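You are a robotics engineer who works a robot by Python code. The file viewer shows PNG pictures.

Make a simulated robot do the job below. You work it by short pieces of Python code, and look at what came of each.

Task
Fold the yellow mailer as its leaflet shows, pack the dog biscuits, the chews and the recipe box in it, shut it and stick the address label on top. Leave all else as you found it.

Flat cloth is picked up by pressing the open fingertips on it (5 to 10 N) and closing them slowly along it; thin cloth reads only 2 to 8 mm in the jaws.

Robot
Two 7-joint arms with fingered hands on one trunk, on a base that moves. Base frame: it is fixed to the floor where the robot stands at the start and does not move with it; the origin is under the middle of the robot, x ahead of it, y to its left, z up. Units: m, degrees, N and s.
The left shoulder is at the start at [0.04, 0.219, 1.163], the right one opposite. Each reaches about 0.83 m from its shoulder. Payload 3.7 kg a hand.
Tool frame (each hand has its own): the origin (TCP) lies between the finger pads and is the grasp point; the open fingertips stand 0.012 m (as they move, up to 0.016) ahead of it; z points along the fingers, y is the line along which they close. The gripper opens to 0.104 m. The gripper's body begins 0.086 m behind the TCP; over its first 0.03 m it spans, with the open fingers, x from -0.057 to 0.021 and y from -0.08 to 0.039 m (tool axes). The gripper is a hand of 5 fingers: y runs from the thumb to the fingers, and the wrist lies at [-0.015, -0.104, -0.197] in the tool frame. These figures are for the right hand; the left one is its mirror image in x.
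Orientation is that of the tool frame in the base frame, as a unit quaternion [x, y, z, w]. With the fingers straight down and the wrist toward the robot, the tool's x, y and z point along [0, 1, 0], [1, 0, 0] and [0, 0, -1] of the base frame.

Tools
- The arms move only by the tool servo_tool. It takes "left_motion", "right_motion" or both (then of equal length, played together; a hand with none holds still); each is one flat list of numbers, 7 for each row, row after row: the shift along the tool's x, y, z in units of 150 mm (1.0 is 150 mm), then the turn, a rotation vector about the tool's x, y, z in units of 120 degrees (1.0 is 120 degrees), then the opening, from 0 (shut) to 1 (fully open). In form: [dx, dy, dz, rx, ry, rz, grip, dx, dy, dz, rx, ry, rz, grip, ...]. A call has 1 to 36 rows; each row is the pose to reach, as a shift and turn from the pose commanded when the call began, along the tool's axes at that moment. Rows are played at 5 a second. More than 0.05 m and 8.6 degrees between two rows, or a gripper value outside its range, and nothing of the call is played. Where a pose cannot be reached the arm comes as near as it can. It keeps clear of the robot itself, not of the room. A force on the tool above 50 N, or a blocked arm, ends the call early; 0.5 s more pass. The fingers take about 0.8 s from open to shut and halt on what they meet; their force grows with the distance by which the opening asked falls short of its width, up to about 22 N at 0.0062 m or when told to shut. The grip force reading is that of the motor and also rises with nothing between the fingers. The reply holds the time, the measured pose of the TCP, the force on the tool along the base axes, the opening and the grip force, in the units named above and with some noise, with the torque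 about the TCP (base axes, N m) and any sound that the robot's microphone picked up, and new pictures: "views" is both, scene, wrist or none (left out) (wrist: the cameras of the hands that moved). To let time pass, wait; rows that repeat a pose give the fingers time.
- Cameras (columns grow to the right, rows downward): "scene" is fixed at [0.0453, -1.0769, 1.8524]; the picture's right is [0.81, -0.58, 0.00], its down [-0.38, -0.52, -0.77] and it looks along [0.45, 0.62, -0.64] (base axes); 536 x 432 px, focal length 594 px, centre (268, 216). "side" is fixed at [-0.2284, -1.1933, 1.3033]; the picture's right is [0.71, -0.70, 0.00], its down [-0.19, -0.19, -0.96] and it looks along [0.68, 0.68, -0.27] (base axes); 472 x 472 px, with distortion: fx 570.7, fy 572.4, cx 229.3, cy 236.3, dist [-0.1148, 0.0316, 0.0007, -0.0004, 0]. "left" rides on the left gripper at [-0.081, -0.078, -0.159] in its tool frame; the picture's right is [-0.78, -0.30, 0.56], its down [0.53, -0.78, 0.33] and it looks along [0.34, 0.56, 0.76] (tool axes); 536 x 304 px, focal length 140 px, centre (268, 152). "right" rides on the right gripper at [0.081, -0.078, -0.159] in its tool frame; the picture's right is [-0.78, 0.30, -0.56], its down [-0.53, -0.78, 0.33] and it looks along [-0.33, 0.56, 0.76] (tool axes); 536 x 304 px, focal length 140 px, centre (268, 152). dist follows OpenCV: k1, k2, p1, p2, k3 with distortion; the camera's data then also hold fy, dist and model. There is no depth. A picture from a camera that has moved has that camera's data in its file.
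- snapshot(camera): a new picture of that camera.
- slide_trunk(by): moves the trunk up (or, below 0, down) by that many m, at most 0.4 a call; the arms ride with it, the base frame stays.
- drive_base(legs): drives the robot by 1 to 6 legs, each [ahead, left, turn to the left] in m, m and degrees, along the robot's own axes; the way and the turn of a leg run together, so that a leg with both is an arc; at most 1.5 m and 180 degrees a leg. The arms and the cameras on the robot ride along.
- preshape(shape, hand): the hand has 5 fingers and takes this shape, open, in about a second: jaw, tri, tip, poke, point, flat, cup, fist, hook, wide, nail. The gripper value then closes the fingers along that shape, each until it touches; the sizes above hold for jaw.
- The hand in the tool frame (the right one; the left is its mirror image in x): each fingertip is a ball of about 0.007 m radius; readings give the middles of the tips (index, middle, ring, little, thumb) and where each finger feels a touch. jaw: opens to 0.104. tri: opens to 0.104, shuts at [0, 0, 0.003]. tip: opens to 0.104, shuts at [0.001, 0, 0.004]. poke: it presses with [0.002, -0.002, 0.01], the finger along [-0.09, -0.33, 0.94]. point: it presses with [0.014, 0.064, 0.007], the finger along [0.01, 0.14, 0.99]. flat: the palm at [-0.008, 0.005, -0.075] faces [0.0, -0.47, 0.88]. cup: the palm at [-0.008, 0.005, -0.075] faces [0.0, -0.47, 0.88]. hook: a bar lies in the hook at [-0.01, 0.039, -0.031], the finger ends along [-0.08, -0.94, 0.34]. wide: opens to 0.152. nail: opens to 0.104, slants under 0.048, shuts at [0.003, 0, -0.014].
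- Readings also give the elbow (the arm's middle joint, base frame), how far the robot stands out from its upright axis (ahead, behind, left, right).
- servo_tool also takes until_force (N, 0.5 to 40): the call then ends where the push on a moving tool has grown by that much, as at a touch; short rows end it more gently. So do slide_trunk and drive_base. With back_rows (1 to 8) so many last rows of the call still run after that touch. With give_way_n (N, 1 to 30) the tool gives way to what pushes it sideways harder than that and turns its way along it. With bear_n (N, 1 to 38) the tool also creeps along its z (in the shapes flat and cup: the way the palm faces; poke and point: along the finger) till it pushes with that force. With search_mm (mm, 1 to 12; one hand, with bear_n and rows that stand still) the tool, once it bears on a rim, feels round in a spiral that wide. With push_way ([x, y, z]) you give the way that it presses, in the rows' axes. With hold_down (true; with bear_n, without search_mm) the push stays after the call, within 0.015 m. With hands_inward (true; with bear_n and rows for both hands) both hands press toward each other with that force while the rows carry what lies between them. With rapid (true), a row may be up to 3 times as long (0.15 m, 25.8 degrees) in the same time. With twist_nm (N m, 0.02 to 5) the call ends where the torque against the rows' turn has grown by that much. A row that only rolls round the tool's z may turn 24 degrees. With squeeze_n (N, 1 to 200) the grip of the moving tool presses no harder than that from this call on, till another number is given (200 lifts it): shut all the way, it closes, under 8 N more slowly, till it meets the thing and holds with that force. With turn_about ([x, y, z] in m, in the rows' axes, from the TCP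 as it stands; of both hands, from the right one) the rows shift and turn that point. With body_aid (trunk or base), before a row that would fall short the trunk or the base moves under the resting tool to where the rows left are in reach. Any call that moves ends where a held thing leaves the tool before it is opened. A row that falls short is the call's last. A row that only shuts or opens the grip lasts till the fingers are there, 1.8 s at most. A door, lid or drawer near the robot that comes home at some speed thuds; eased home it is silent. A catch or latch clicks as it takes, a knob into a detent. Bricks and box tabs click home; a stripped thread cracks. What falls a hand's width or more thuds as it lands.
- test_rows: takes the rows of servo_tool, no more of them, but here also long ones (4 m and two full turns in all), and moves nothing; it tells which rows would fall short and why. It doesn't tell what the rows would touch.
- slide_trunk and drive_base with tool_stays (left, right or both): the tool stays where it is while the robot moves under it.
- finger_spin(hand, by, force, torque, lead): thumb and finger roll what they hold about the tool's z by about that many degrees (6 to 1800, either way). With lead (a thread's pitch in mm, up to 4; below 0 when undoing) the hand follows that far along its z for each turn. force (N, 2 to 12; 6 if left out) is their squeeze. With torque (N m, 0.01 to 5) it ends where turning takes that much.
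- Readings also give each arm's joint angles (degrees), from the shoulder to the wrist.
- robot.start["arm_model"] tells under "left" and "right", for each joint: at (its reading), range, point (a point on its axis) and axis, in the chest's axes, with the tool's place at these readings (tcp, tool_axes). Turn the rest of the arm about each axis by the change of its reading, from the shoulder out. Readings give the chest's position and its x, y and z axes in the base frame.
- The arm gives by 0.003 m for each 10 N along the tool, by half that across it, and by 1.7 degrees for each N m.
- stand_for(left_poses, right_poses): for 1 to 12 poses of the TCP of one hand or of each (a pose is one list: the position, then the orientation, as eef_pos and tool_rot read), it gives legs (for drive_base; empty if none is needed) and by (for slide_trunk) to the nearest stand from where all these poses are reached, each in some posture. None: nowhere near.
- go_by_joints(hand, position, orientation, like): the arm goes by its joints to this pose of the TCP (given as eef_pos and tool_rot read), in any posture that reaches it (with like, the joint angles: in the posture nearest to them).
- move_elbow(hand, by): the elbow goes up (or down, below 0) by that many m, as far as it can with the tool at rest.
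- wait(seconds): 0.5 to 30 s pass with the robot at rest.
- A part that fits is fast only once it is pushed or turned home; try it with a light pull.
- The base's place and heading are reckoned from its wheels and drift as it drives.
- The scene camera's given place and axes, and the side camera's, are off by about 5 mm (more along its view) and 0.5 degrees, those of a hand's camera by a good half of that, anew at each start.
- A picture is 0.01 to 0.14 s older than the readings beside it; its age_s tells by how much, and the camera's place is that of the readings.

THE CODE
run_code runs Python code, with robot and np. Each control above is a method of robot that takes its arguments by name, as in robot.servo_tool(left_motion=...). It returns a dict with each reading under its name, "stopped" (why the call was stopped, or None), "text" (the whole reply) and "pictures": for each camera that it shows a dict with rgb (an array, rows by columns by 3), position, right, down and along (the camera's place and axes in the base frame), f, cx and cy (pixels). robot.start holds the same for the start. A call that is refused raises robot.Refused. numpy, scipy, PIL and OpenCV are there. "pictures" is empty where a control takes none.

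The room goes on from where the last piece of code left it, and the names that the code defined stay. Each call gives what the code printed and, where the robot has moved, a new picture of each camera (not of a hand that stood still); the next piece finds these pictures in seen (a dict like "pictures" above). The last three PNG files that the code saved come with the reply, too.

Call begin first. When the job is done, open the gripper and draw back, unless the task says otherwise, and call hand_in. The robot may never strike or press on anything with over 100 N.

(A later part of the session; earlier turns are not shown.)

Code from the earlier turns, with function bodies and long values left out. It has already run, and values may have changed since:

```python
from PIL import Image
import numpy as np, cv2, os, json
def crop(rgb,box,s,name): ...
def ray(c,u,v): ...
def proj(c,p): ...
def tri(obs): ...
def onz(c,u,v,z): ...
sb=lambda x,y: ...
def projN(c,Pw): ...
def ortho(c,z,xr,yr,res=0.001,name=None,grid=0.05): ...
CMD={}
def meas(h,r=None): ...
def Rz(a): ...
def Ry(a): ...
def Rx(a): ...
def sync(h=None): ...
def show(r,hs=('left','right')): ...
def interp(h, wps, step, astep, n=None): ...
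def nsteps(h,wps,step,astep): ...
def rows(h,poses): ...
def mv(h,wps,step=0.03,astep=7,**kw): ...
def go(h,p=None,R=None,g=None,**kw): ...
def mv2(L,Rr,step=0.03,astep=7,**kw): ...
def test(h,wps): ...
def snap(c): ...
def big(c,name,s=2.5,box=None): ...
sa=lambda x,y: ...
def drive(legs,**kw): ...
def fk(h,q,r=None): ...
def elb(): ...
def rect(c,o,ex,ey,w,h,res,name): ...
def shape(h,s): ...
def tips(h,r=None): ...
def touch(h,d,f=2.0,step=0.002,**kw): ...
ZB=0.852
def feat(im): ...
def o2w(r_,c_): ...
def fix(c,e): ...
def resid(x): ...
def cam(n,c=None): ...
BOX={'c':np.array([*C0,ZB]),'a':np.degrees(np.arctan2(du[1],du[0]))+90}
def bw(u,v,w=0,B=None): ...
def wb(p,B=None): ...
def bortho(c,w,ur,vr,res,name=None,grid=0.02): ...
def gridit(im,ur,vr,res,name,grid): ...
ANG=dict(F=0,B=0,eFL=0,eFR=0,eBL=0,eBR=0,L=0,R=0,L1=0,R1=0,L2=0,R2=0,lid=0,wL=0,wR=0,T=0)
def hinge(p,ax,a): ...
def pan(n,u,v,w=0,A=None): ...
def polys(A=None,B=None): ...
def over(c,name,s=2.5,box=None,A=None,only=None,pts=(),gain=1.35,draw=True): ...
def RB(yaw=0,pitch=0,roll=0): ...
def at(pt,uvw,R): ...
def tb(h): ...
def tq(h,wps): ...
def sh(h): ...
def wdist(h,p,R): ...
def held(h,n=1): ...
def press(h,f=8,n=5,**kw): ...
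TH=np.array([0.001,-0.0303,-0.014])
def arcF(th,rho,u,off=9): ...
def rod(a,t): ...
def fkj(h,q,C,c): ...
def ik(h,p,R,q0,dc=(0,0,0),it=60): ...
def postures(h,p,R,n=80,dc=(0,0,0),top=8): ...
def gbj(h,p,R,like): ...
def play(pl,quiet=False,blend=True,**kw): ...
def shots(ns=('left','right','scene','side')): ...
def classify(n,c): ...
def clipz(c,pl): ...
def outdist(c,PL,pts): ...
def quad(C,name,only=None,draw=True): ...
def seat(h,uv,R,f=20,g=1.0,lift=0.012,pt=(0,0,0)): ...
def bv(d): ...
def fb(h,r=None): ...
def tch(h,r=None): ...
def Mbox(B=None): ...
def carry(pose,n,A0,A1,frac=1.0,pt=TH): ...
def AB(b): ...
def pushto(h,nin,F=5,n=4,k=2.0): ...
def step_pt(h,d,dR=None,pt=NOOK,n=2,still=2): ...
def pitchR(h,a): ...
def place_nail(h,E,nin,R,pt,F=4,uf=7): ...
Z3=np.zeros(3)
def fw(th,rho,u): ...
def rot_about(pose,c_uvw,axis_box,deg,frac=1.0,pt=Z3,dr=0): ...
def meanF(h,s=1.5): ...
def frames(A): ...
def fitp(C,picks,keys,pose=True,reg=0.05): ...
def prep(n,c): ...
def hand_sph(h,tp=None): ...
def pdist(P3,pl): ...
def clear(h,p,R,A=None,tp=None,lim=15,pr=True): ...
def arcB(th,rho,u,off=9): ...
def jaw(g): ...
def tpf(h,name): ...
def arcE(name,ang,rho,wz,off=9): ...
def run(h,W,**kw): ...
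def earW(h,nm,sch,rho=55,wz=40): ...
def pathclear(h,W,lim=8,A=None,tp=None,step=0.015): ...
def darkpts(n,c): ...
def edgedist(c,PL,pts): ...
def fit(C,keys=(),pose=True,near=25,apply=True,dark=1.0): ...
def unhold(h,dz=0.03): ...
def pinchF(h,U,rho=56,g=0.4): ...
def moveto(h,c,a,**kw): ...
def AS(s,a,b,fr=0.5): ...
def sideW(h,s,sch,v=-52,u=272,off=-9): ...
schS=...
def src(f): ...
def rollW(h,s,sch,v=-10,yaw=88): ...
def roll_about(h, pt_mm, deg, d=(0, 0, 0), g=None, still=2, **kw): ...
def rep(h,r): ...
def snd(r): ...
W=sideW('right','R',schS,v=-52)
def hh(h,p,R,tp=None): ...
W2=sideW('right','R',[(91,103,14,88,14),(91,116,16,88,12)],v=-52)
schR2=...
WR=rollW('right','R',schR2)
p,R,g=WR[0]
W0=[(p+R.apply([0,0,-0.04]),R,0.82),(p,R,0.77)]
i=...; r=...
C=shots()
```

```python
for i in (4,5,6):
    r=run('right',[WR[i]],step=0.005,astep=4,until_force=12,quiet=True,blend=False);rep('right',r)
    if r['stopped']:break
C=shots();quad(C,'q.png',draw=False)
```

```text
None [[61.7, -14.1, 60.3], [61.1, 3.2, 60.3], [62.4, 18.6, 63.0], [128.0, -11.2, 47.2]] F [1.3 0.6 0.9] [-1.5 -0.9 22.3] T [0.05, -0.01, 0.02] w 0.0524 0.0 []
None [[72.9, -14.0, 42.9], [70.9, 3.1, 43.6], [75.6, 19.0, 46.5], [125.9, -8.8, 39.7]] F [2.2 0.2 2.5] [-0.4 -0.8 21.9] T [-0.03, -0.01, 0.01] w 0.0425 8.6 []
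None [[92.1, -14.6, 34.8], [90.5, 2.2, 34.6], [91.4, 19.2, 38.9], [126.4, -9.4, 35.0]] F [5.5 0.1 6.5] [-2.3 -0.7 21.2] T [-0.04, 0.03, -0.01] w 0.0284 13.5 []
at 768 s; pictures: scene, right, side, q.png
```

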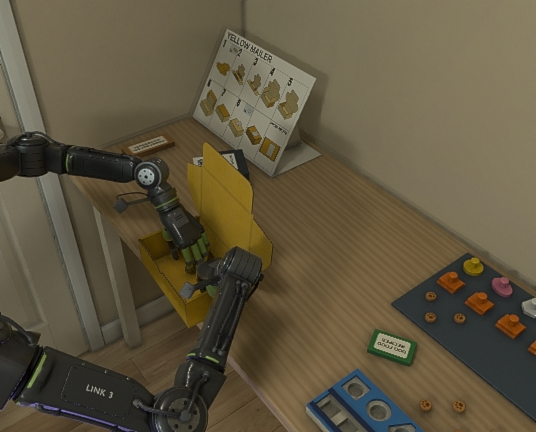

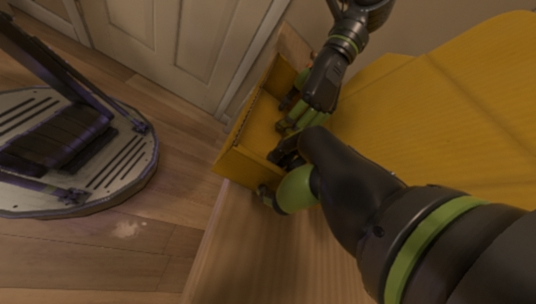

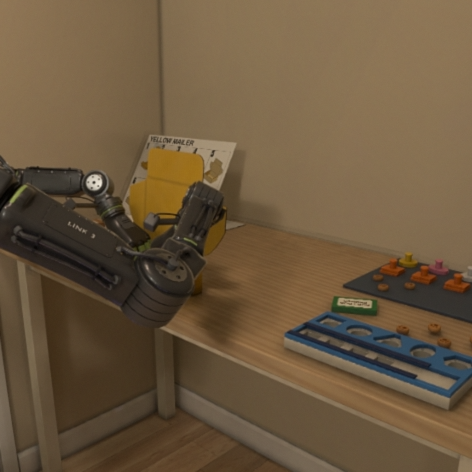

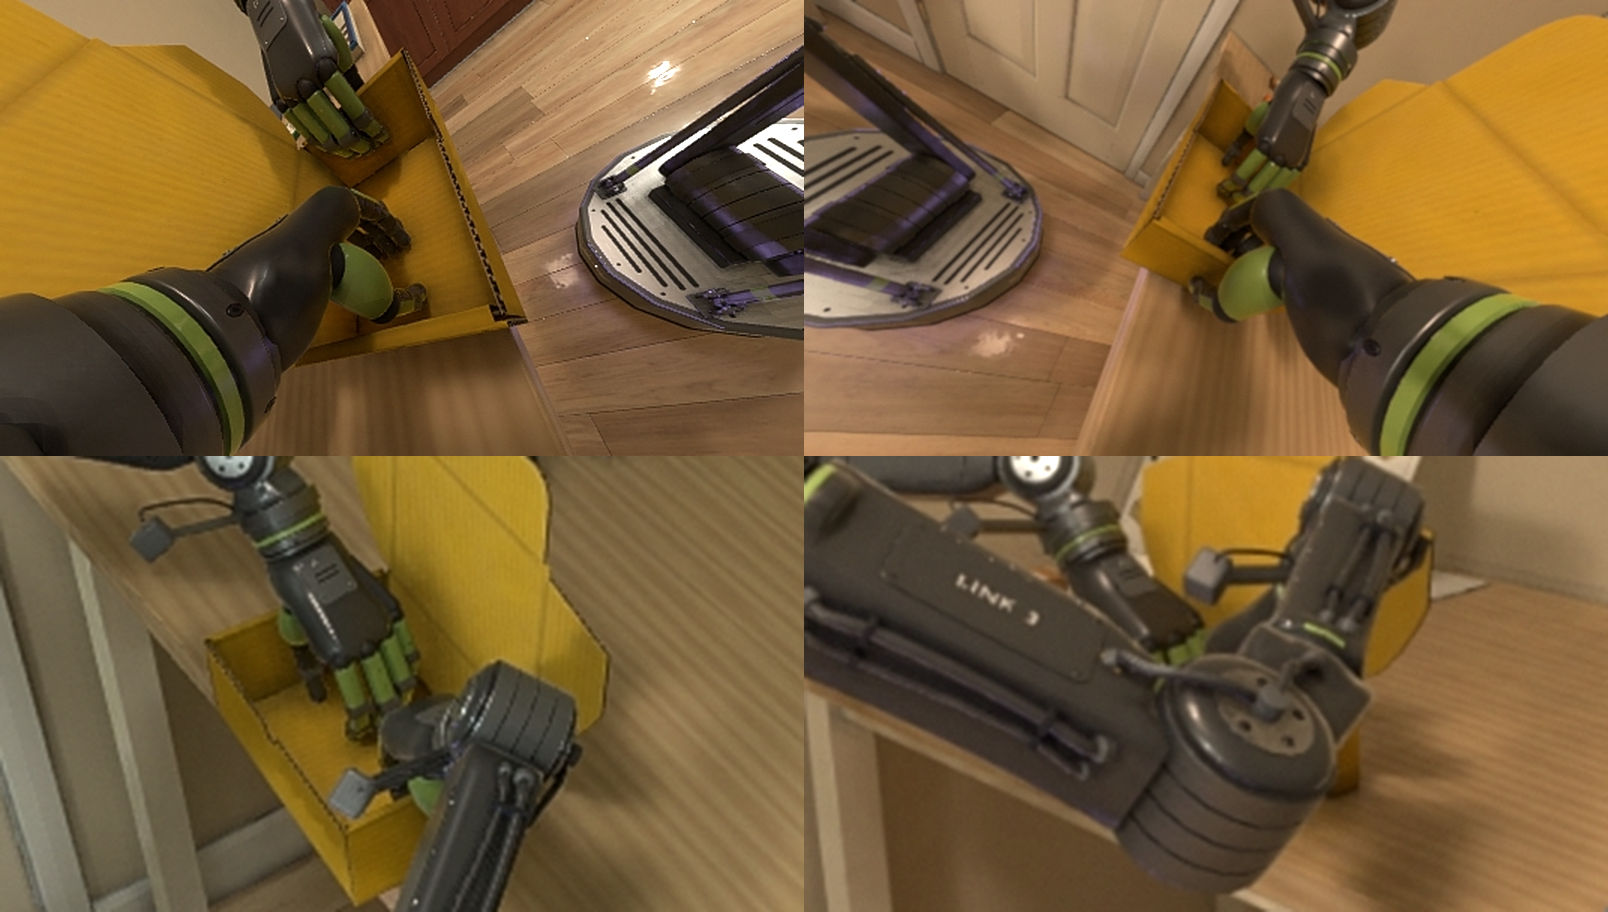

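```python
r=roll_about('right',(120,-10,35),0,d=(2,0,3.5),g=0.0);rep('right',r)
for k in range(6):
    f=fb('right');d=(float(np.clip(f[0]*0.6,-2.5,2.5))+0.7,0,float(np.clip(f[2]*0.6,-1.5,1.5)))
    r=roll_about('right',(120,-10,35),-3 if k<4 else 0,d=d,g=0.0);rep('right',r)
    if r['right_gripper_width']<0.0085 or snd(r):break
```

```text
None [[92.0, -14.9, 36.6], [92.4, 2.6, 37.5], [92.9, 17.9, 40.6], [124.3, -9.2, 36.6]] F [ 3.6 -0.8  3. ] [-0.3 -0.4 21.2] T [-0.04, -0.02, 0.06] w 0.0231 22.0 []
None [[96.6, -14.5, 36.6], [94.8, 2.4, 38.2], [95.6, 19.0, 40.0], [125.0, -9.5, 36.3]] F [0.6 2.2 0.2] [-1.  -1.3 23. ] T [-0.06, 0.02, 0.02] w 0.0214 22.5 []
None [[97.9, -16.4, 39.2], [97.1, 1.6, 38.2], [96.8, 18.6, 42.1], [125.3, -9.3, 36.0]] F [ 0.3  0.5 -0.3] [-0.3 -1.5 22.2] T [-0.11, 0.03, 0.11] w 0.0178 22.1 []
None [[98.7, -16.8, 40.8], [98.9, 1.5, 40.9], [98.9, 16.2, 42.9], [123.8, -10.8, 36.8]] F [-0.2  1.1 -0.4] [-0.6 -1.8 21.9] T [-0.15, 0.05, 0.13] w 0.0173 21.8 []
None [[106.4, -17.2, 39.5], [105.5, 1.3, 40.4], [105.7, 15.9, 45.0], [125.1, -10.5, 35.8]] F [0.8 1.6 0.6] [-1.9 -0.8 21.7] T [-0.15, 0.05, 0.07] w 0.0126 21.9 []
None [[107.1, -15.5, 40.0], [105.7, 1.1, 40.9], [105.9, 15.7, 45.5], [125.3, -10.7, 36.3]] F [-0.4 -0.7  0.1] [-1.1 -1.1 22.9] T [-0.08, 0.07, 0.16] w 0.0112 22.7 []
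None [[105.8, -15.1, 40.1], [104.4, 1.5, 41.0], [104.7, 16.1, 45.6], [124.0, -10.4, 36.4]] F [-0.9 -1.2 -0.5] [-0.6 -0.7 22.1] T [-0.1, 0.09, 0.14] w 0.0112 21.5 []
at 775 s; pictures: scene, right, side
```

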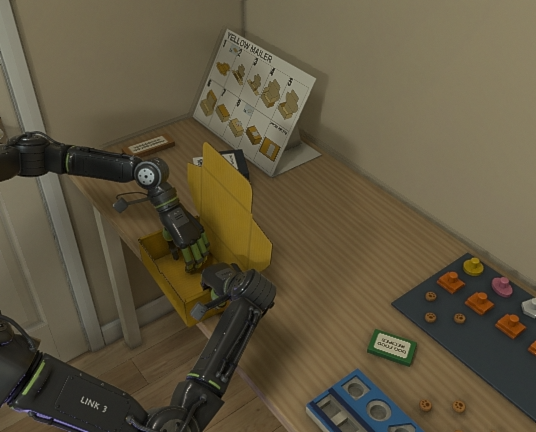

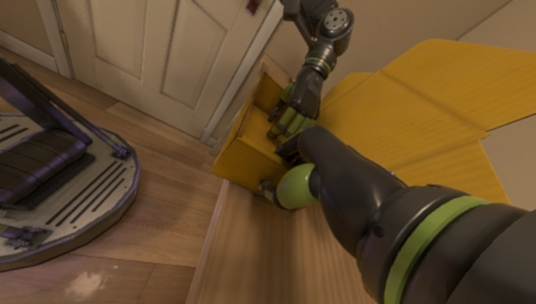

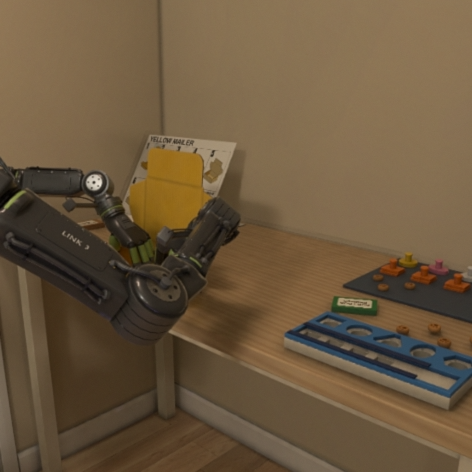

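```python
for k in range(5):
    r=roll_about('right',(118,-10,37),3,d=(0,0,-0.3),g=0.0);rep('right',r)
sync('right')
r=mv('right',[(None,None,0.14),(None,None,0.22),(None,None,0.22)],views='none',quiet=True,blend=False);rep('right',r);print(tch('right'))
r=mv('right',[(None,None,0.35),(None,None,0.35)],views='none',quiet=True,blend=False);rep('right',r);print(tch('right'))
C=shots()
a=bortho(C['left'],0.001,(0.02,0.16),(-0.1,0.1),0.0003,grid=0.01)
Image.fromarray(np.clip(a*1.7,0,255).astype(np.uint8)).save('a.png');quad(C,'q.png',draw=False)
```

```text
None [[105.9, -15.1, 39.1], [104.6, 0.5, 38.9], [103.6, 16.6, 43.1], [124.3, -10.3, 36.3]] F [-2.1 -1.2  0.7] [-0.  -2.  22.2] T [-0.09, 0.03, 0.21] w 0.0102 22.4 []
None [[107.4, -14.5, 38.8], [106.2, 1.1, 38.4], [106.0, 17.6, 43.2], [125.9, -9.8, 37.0]] F [-1.8 -0.7  0.9] [-1.8 -1.5 21.9] T [-0.04, 0.0, 0.14] w 0.0099 22.1 []
None [[107.3, -15.1, 38.3], [106.1, 0.6, 37.9], [106.0, 17.8, 43.6], [125.9, -10.3, 37.4]] F [-2.  -0.6 -0.4] [ 0.2 -1.2 21.2] T [0.03, -0.01, 0.18] w 0.0095 22.0 []
None [[107.4, -15.0, 37.9], [106.2, 0.7, 37.4], [105.7, 17.9, 43.0], [126.0, -10.2, 38.0]] F [-1.8 -0.7 -0.3] [-0.8 -0.3 21.9] T [-0.05, -0.02, 0.18] w 0.0088 22.1 []
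None [[106.2, -15.3, 37.9], [103.8, 0.2, 37.3], [103.8, 17.4, 42.9], [123.6, -10.7, 38.8]] F [-2.5 -0.3 -0.9] [-1.2 -2.2 21.9] T [0.05, 0.02, 0.06] w 0.0068 21.7 []
None [[96.6, -16.9, 33.8], [99.0, -0.5, 34.7], [98.2, 17.3, 38.9], [135.6, -11.9, 36.4]] F [ 0.7 -0.3 -1.6] [-0.6 -1.  22.4] T [0.0, -0.01, -0.01] w 0.0238 0.0 []
-
None [[91.4, -15.8, 33.4], [91.4, 0.3, 34.6], [91.5, 16.9, 38.2], [142.4, -12.8, 35.5]] F [ 0.7 -1.1 -0.2] [-1.6 -1.4 22. ] T [0.03, 0.0, 0.02] w 0.0331 0.1 []
-
at 784 s; pictures: scene, right, side, a.png, q.png
```

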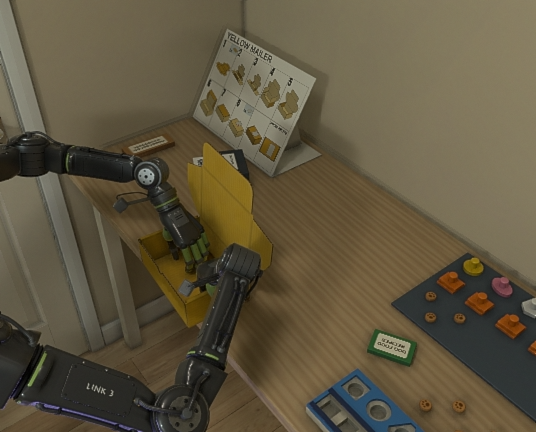

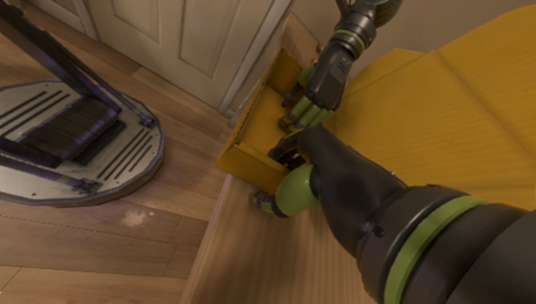

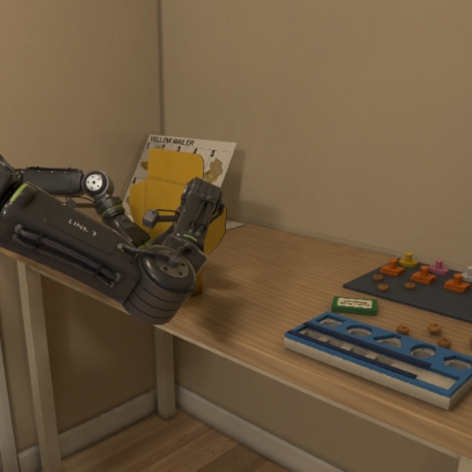

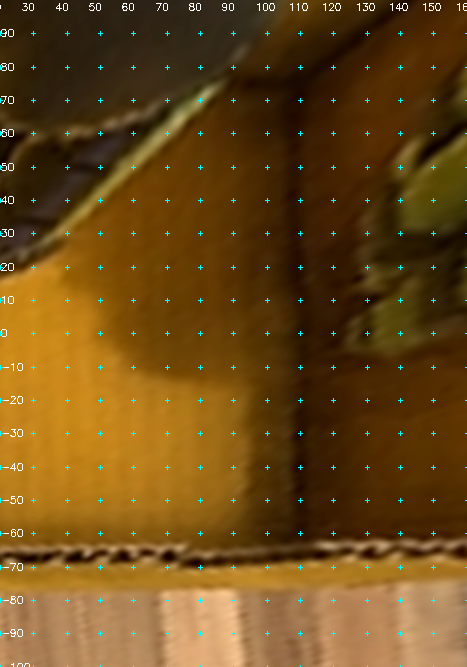

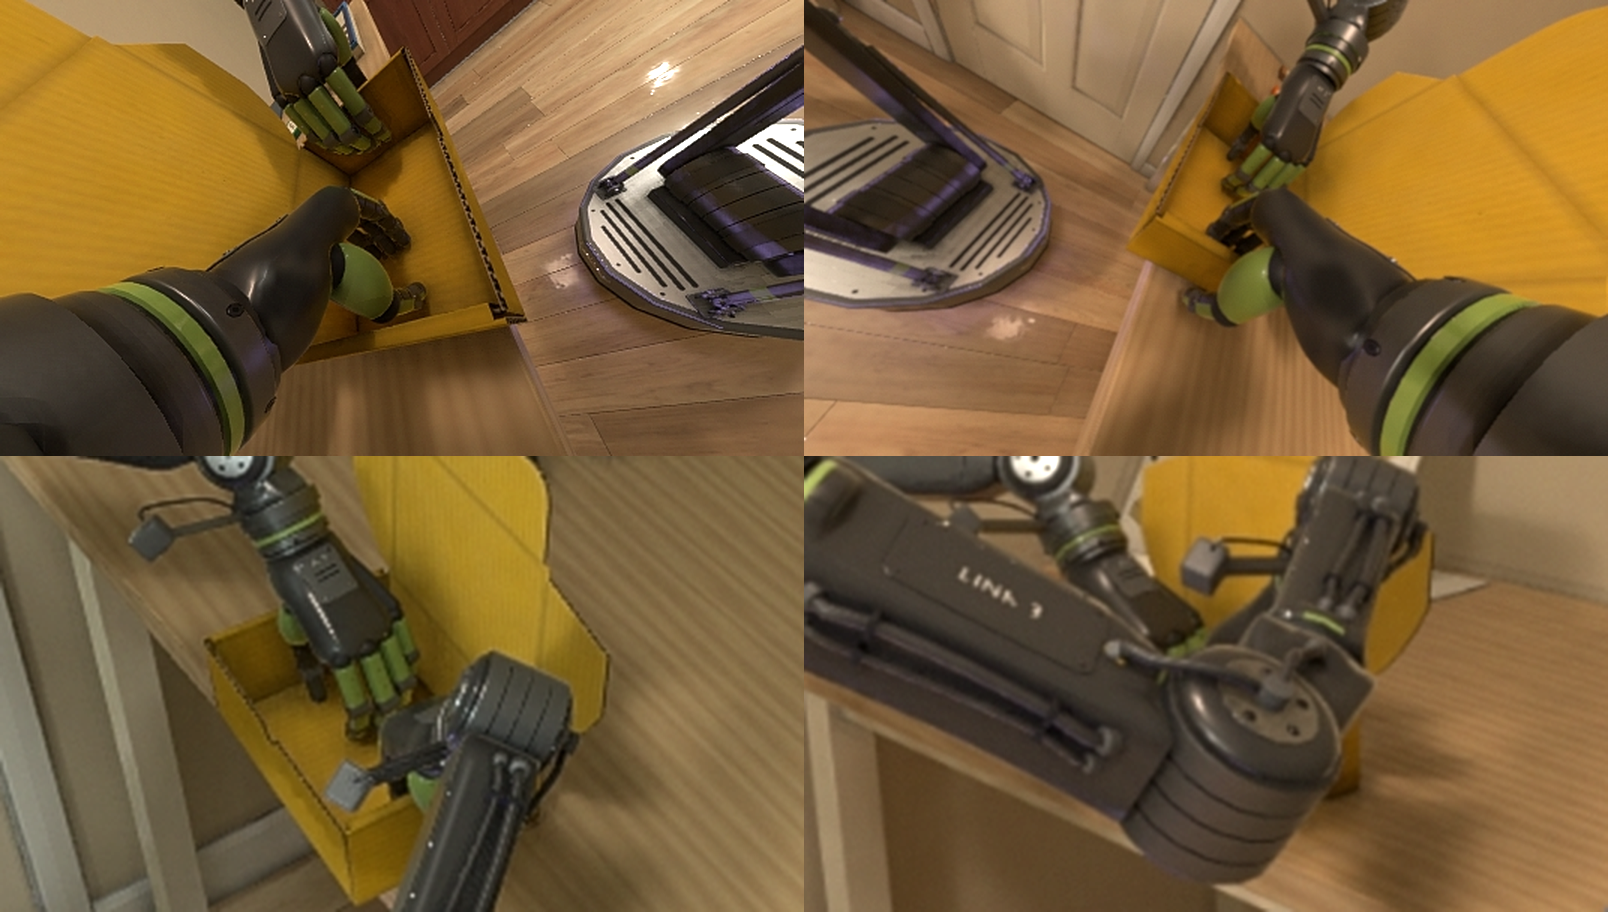

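```python
ANG.update(R=90,R1=90,R2=90,eFR=90,eBR=90)
R=CMD['right'][1]
r=run('right',[(CMD['right'][0]+[0,0,0.07],R)],step=0.015,quiet=True,until_force=4);print(r['stopped'],snd(r))
R=RB(60,20)
r=run('right',[(at(Z3,(150,10,110),R),R,0.0)],step=0.015,quiet=True,until_force=4);print(r['stopped'],snd(r))
C=shots();quad(C,'q.png',draw=False)
big(C['left'],'a.png',7,(180,20,320,130));big(C['right'],'b.png',6,(140,130,300,280))
```

```text
None []
None []
at 790 s; pictures: scene, right, side, q.png, a.png, b.png
```

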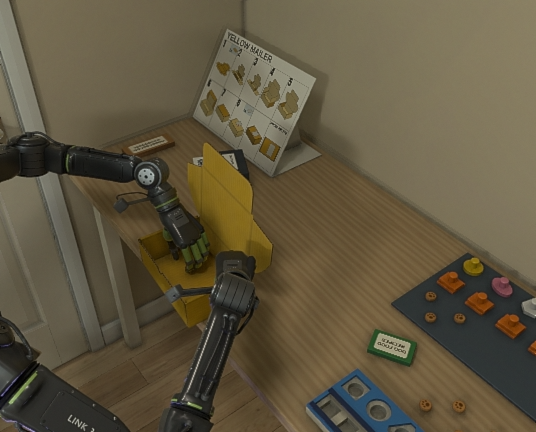

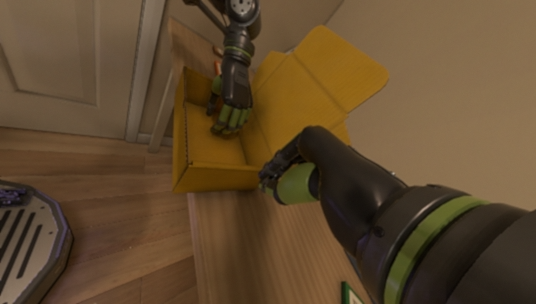

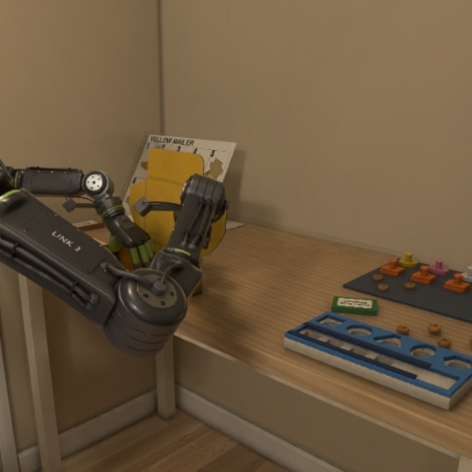

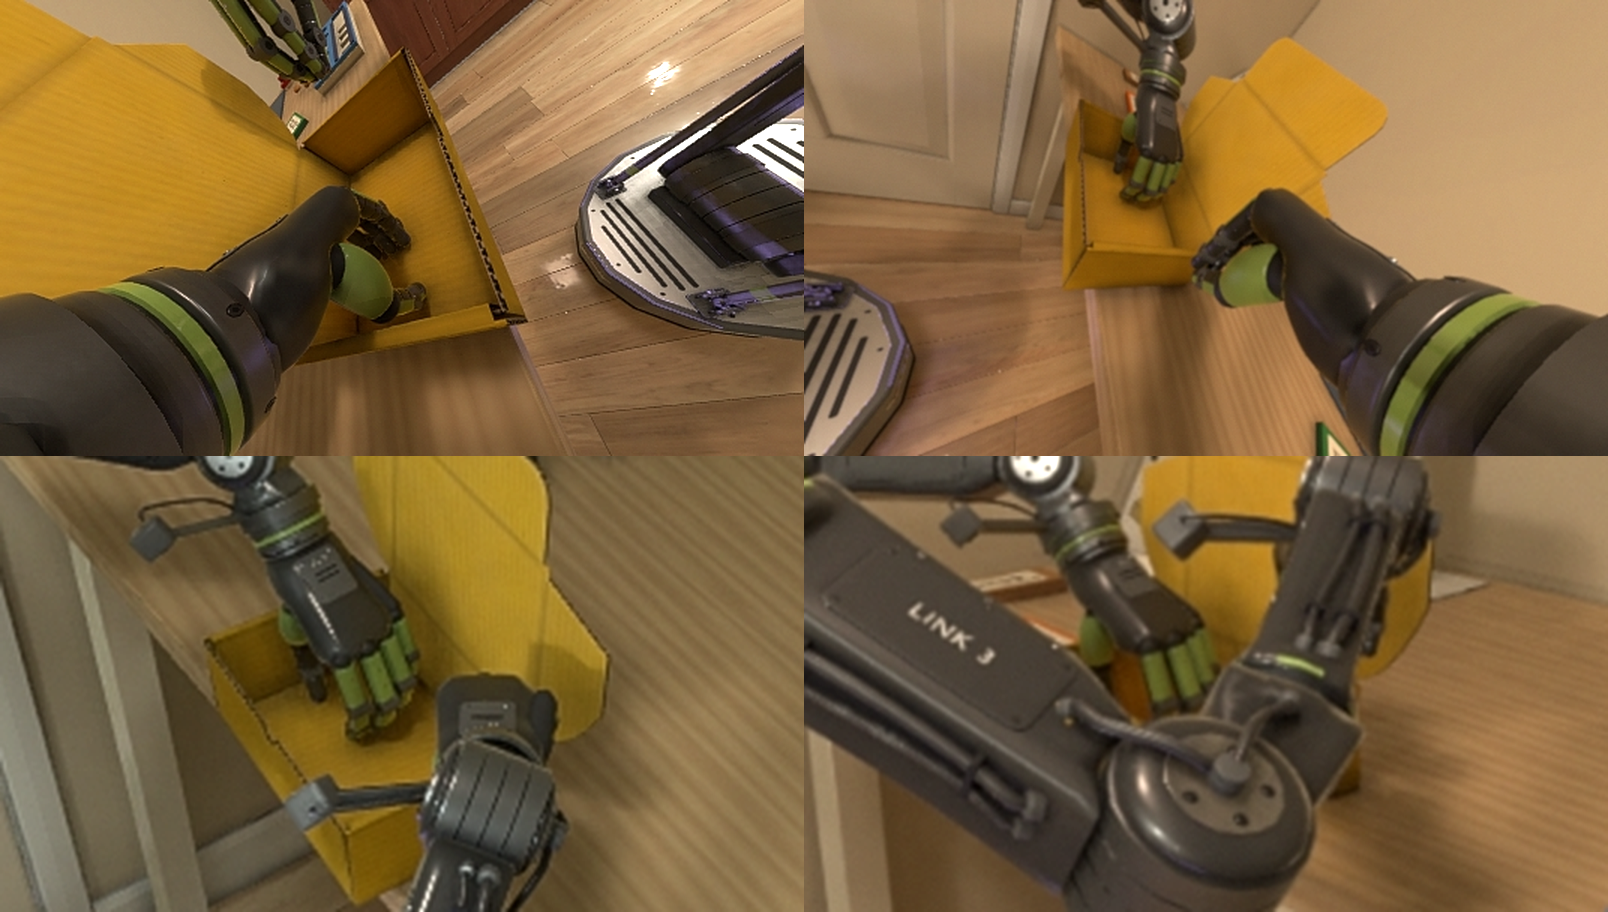

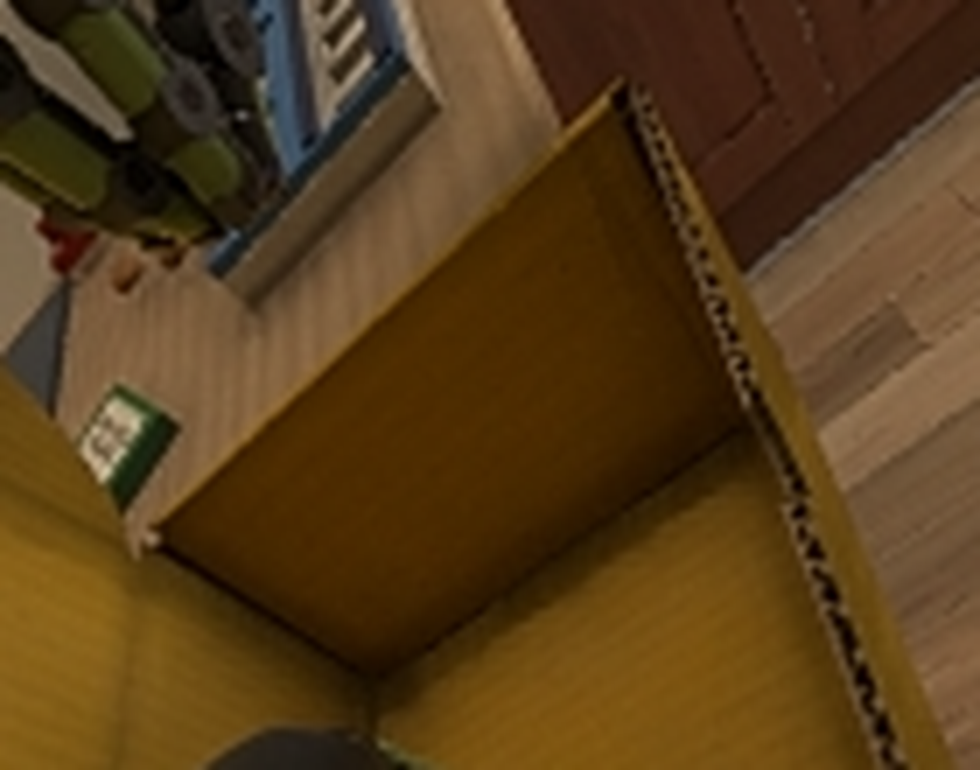

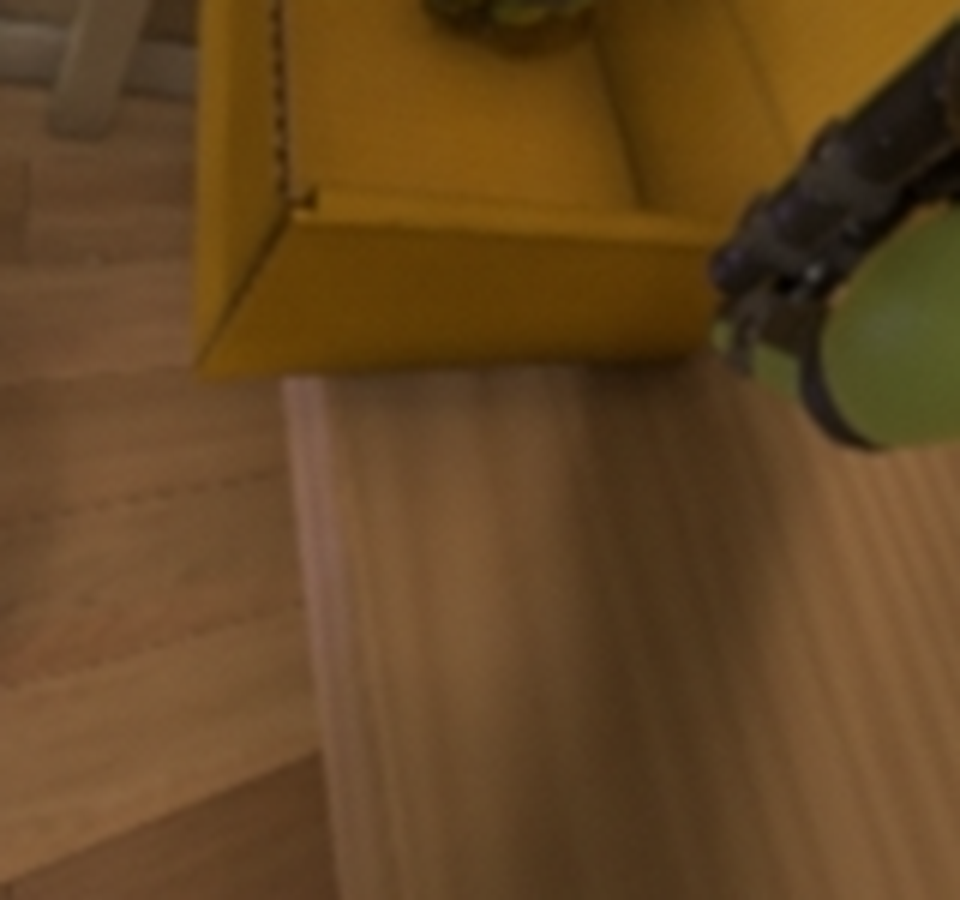

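```python
R=RB(88,0)
r=run('right',[(at(Z3,(119,-5,105),R),R,0.0)],step=0.015,quiet=True,until_force=4);print(r['stopped'],snd(r))
r=touch('right',(0,0,-0.025),f=4,step=0.002,views='none',quiet=True);rep('right',r);print(tch('right'))
for k in range(4):
    r=step_pt('right',(0,0,-1.0),pt=Z3);rep('right',r)
    if fb('right')[2]>14:break
print(tch('right'))
r=step_pt('right',(0,0,12.0),pt=Z3,n=3);rep('right',r)
```

```text
None []
t=793.9 stop=stopped in row 10 (right hand): the force on the tool changed by as much as was asked; the commanded pose now lies on the row's line, as far along as the tool got
 r p=[ 0.4632 -0.3122  0.9411] dp=[0. 0. 0.] dA=0.0 F=[1.0, 0.7, 1.1] T=[-0.01, 0.0, -0.02] w=0.0001 gf=22.4
  | left_touch: [[-0.0099, 0.0274, 0.0106], -, -, -, [-0.0057, -0.0284, 0.0113]]
  | right joints allow a turn about the tool's z of: [110.0, -130.0]
  | heard: click, click
  | stopped in row 10 (right hand): the force on the tool changed by as much as was asked; the commanded pose now lies on the row's line, as far along as the tool got
stopped in row 10 (right hand): the force on the tool changed by as much as was asked; the commanded pose now lies on the row's line, as far along as the tool got [[115.4, -12.3, 85.3], [119.2, 4.7, 86.0], [118.0, 21.9, 88.6], [121.3, -4.5, 88.3]] F [-0.7  1.   1.1] [-0.6 -0.5 22.1] T [-0.01, 0.0, -0.02] w 0.0001 22.4 ['heard: click, click', "stopped in row 10 (right hand): the force on the tool changed by as much as was asked; the commanded pose now lies on the row's line, as far along as the tool got"]
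-
None [[115.1, -11.4, 86.2], [116.6, 6.4, 86.9], [119.7, 22.9, 89.8], [118.5, -2.9, 89.8]] F [-2.   0.2  0.9] [-0.9 -1.1 20.8] T [-0.01, -0.01, 0.03] w 0.0001 21.5 []
None [[115.0, -11.3, 86.1], [116.5, 6.5, 86.8], [119.6, 23.0, 89.7], [118.4, -2.8, 89.7]] F [-1.4 -1.1  2.7] [-1.3 -0.3 21.7] T [0.0, 0.01, -0.04] w 0.0001 22.2 []
None [[114.8, -11.3, 85.9], [116.3, 6.5, 86.6], [119.4, 23.0, 89.5], [118.2, -2.9, 89.5]] F [-0.3 -0.6  6. ] [-0.4 -1.  21.8] T [0.02, 0.05, 0.01] w 0.0001 22.1 []
None [[115.0, -11.3, 85.9], [116.5, 6.5, 86.6], [119.6, 23.0, 89.4], [118.4, -2.8, 89.5]] F [-2.6 -2.2  6.7] [ 0.2 -0.5 21.2] T [0.05, 0.08, -0.02] w 0.0001 21.9 []
-
None [[117.0, -11.1, 93.6], [117.4, 7.7, 93.5], [116.5, 23.4, 98.7], [118.5, -2.1, 97.3]] F [-0.1  0.1  0.1] [-1.2 -1.5 22.6] T [-0.02, 0.01, 0.03] w 0.0001 22.1 []
at 799 s; pictures: scene, right, side
```

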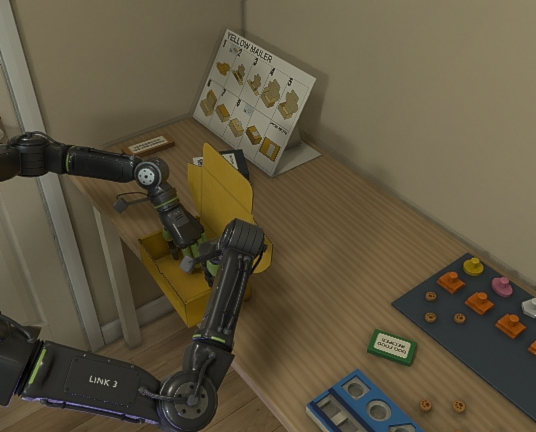

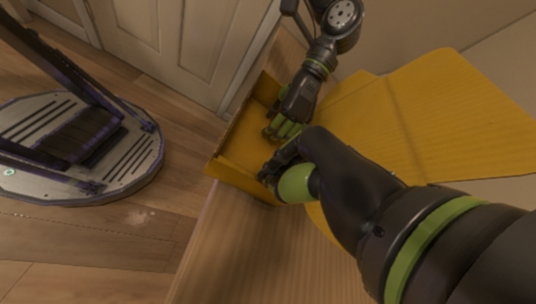

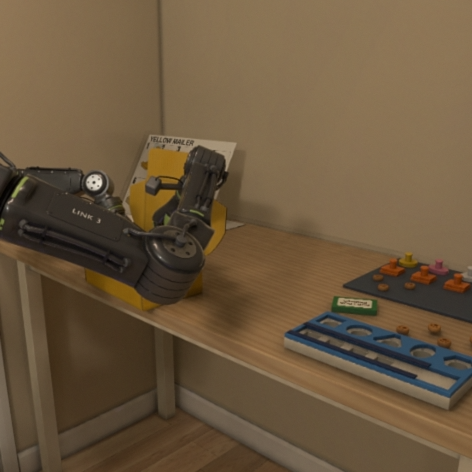

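```python
R=RB(88,3)
r=run('right',[(at(Z3,(116,-10,105),R),R,0.35)],step=0.01,quiet=True,until_force=4)
r=mv('right',[(None,None,0.35)]*2,views='none',quiet=True)
r=run('right',[(at(Z3,(115,-10,48),R),R,0.35)],step=0.012,quiet=True,until_force=4);print(r['stopped'])
r=mv('right',[(None,None,0.15),(None,None,0.0),(None,None,0.0)],views='none',quiet=True,squeeze_n=12,blend=False);rep('right',r)
unhold('left',0.03)
R=RB(-85,3)
r=run('left',[(at(Z3,(-60,-10,108),R),R,0.35),(at(Z3,(-115,-10,108),R),R,0.35),(at(Z3,(-115,-10,48),R),R,0.35)],step=0.015,quiet=True,until_force=4);print(r['stopped'])
r=mv('left',[(None,None,0.15),(None,None,0.0),(None,None,0.0)],views='none',quiet=True,squeeze_n=12,blend=False);rep('left',r)
C=shots();fit(C,['lid','wR','wL'],near=10);quad(C,'q2.png')
print({k:np.round(v,3).tolist() for k,v in polys(dict(ANG,B=0,lid=0,wR=0)).items() if k=='wR'})
print(np.round(wb(polys(dict(ANG,B=0,lid=0,wR=0))['wR'])*1000))
```

```text
None
None [[105.7, -15.4, 45.5], [104.0, 1.3, 45.0], [100.9, 17.3, 50.2], [126.4, -10.4, 46.4]] F [-3.1  0.   0. ] [-0.6 -1.1 22.8] T [0.01, -0.04, 0.02] w 0.0066 12.0 []
None
None [[-105.0, -13.8, 43.5], [-104.4, 1.9, 44.0], [-103.4, 18.6, 48.5], [-124.4, -10.7, 44.9]] F [ 3.7 -0.6 -0.6] [-3.7  0.   0.3] T [0.04, 0.0, -0.13] w 0.0063 11.9 []
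fit: d= [ 3.1 -2.5] da=-1.0 {'lid': -6.9, 'wR': -10.9, 'wL': -3.4} c [ 0.4781 -0.1952  0.852 ] a -3.8 cost 494
{'wR': [[0.628, -0.313, 0.852], [0.631, -0.33, 0.852], [0.641, -0.349, 0.852], [0.663, -0.37, 0.852], [0.688, -0.384, 0.852], [0.739, -0.388, 0.852], [0.767, -0.322, 0.852]]}
[[107. 157.   0.]
 [124. 161.   0.]
 [143. 173.   0.]
 [162. 196.   0.]
 [175. 222.   0.]
 [175. 273.   0.]
 [108. 297.   0.]]
at 818 s; pictures: scene, right, left, side, q2.png
```

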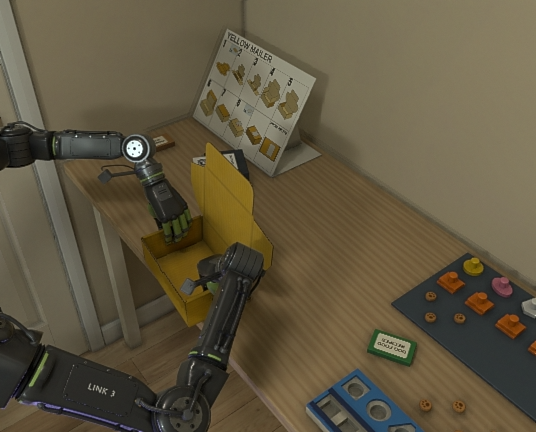

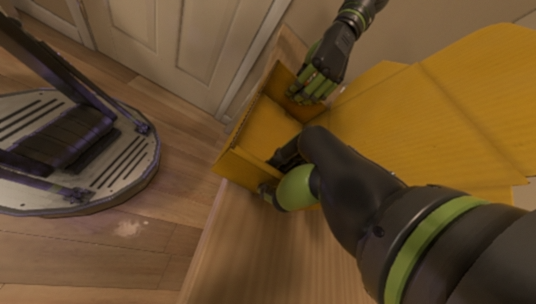

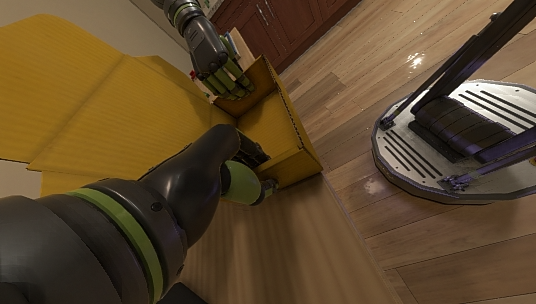

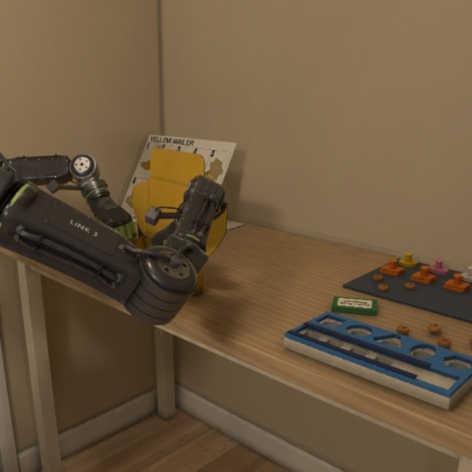

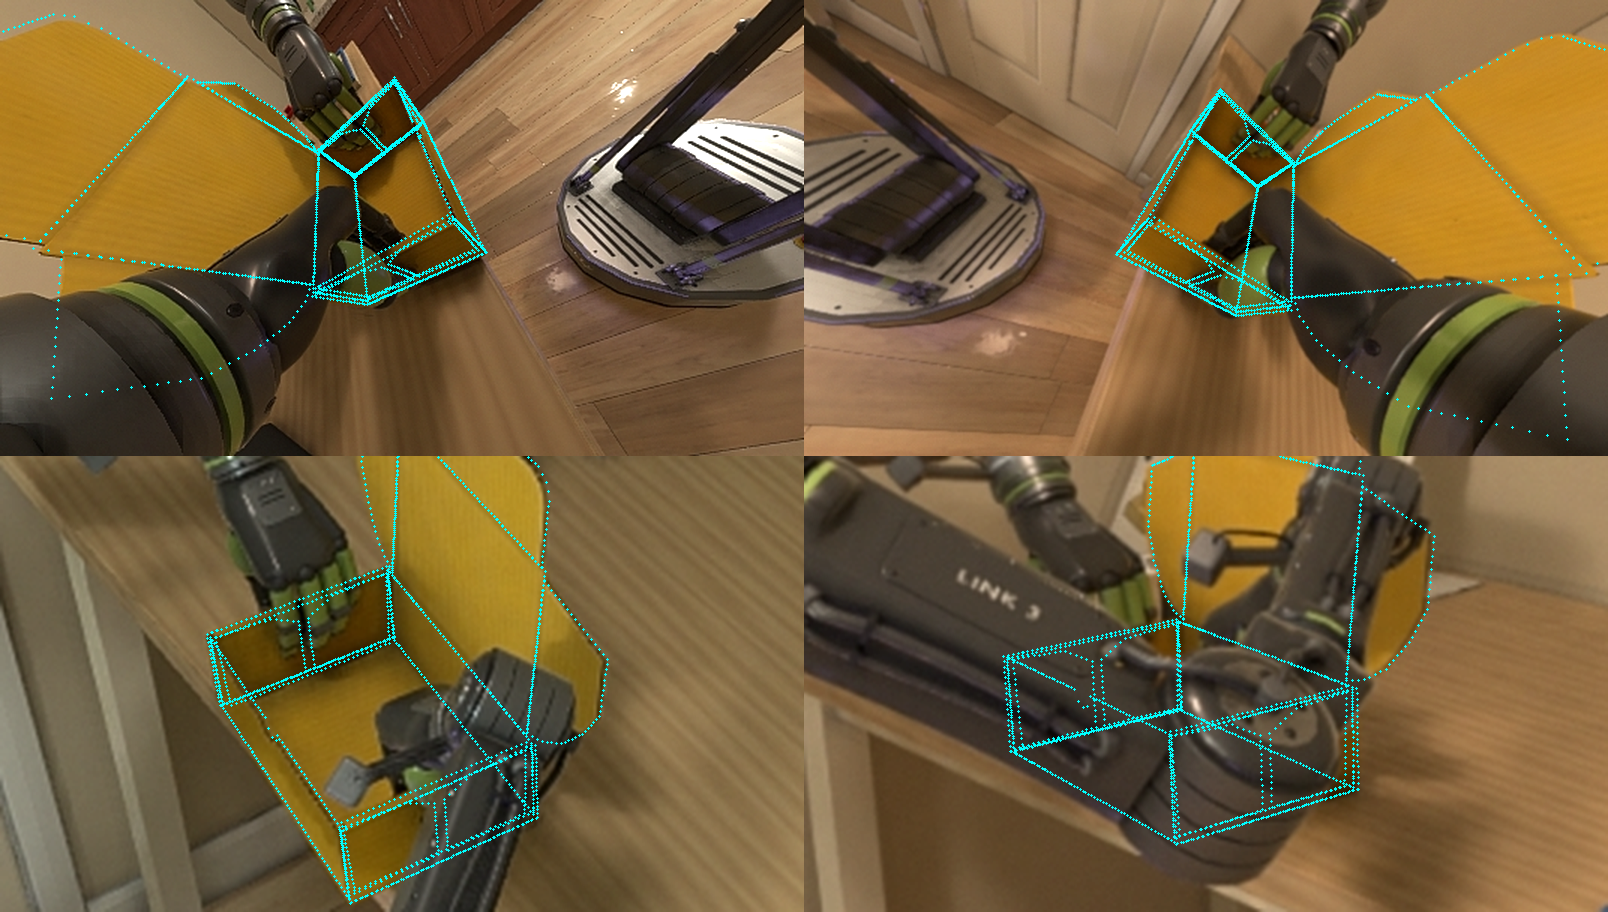

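```python
def moveto2(c,a,**kw):
    dR=Rz(a-BOX['a']);c=np.array([c[0],c[1],ZB]);w={h:[(c+dR.apply(CMD[h][0]-BOX['c']),dR*CMD[h][1])] for h in('left','right')}
    for h in w:print(tq(h,w[h]))
    r=mv2(w['left'],w['right'],step=0.006,astep=1,blend=False,views='none',**kw);BOX.update(c=c,a=a);return r
r=moveto2((0.525,-0.25),0.0,until_force=10,quiet=True);rep('left',r);rep('right',r)
r=mv2([(None,None,0.2),(None,None,0.35),(None,None,0.35)],[(None,None,0.2),(None,None,0.35),(None,None,0.35)],views='none',quiet=True,squeeze_n=200)
sync()
r=mv2([(CMD['left'][0]+[0,0,0.075],None)],[(CMD['right'][0]+[0,0,0.075],None)],step=0.015,views='none',quiet=True,until_force=4);print(r['stopped'],snd(r))
RL=RB(-70,10);RR=RB(70,10)
r=mv2([(at(Z3,(-150,-60,150),RL),RL)],[(at(Z3,(110,-60,150),RR),RR)],step=0.02,views='none',quiet=True,until_force=4);print(r['stopped'],snd(r))
drive([[0.03,-0.05,0]])
C=shots();fit(C,['lid','wR','wL'],near=10);quad(C,'q2.png')
```

```text
every row is in reach
every row is in reach
None [[-107.4, -19.7, 44.0], [-106.7, -3.1, 43.8], [-105.3, 12.9, 48.2], [-127.2, -16.7, 44.8]] F [ 3.1 -0.6  0.7] [-2.7 -0.7 -0.6] T [0.02, 0.0, -0.15] w 0.0067 11.8 []
None [[105.1, -15.9, 45.0], [102.7, 0.1, 45.7], [101.2, 16.8, 51.7], [124.3, -11.1, 47.6]] F [-2.7 -0.7 -0.6] [ 3.1 -0.6  0.7] T [0.01, 0.03, 0.03] w 0.0029 11.8 []
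None []
None []
t=832.5 stop=None
 l p=[ 0.4936 -0.1502  1.0009] dp=[0. 0. 0.] dA=0.0 F=[0.1, 0.2, -0.1] T=[0.04, -0.01, 0.0] w=0.0365 gf=0.0
 r p=[ 0.4936 -0.4103  1.0013] dp=[0. 0. 0.] dA=0.0 F=[0.3, 0.0, -0.3] T=[0.02, -0.02, 0.03] w=0.0353 gf=0.1
[0.0035, -0.2481, -0.0] [0.558, 0.325, 0.515, 0.518] elbows [0.2588, 0.193, 1.1252] [0.2332, -0.6866, 1.0524]
fit: d= [-1.3  0.1] da=-0.1 {'lid': -6.6, 'wR': -8.8, 'wL': -3.6} c [ 0.5237 -0.2499  0.852 ] a -0.1 cost 428
at 832 s; pictures: scene, right, left, side, q2.png
```

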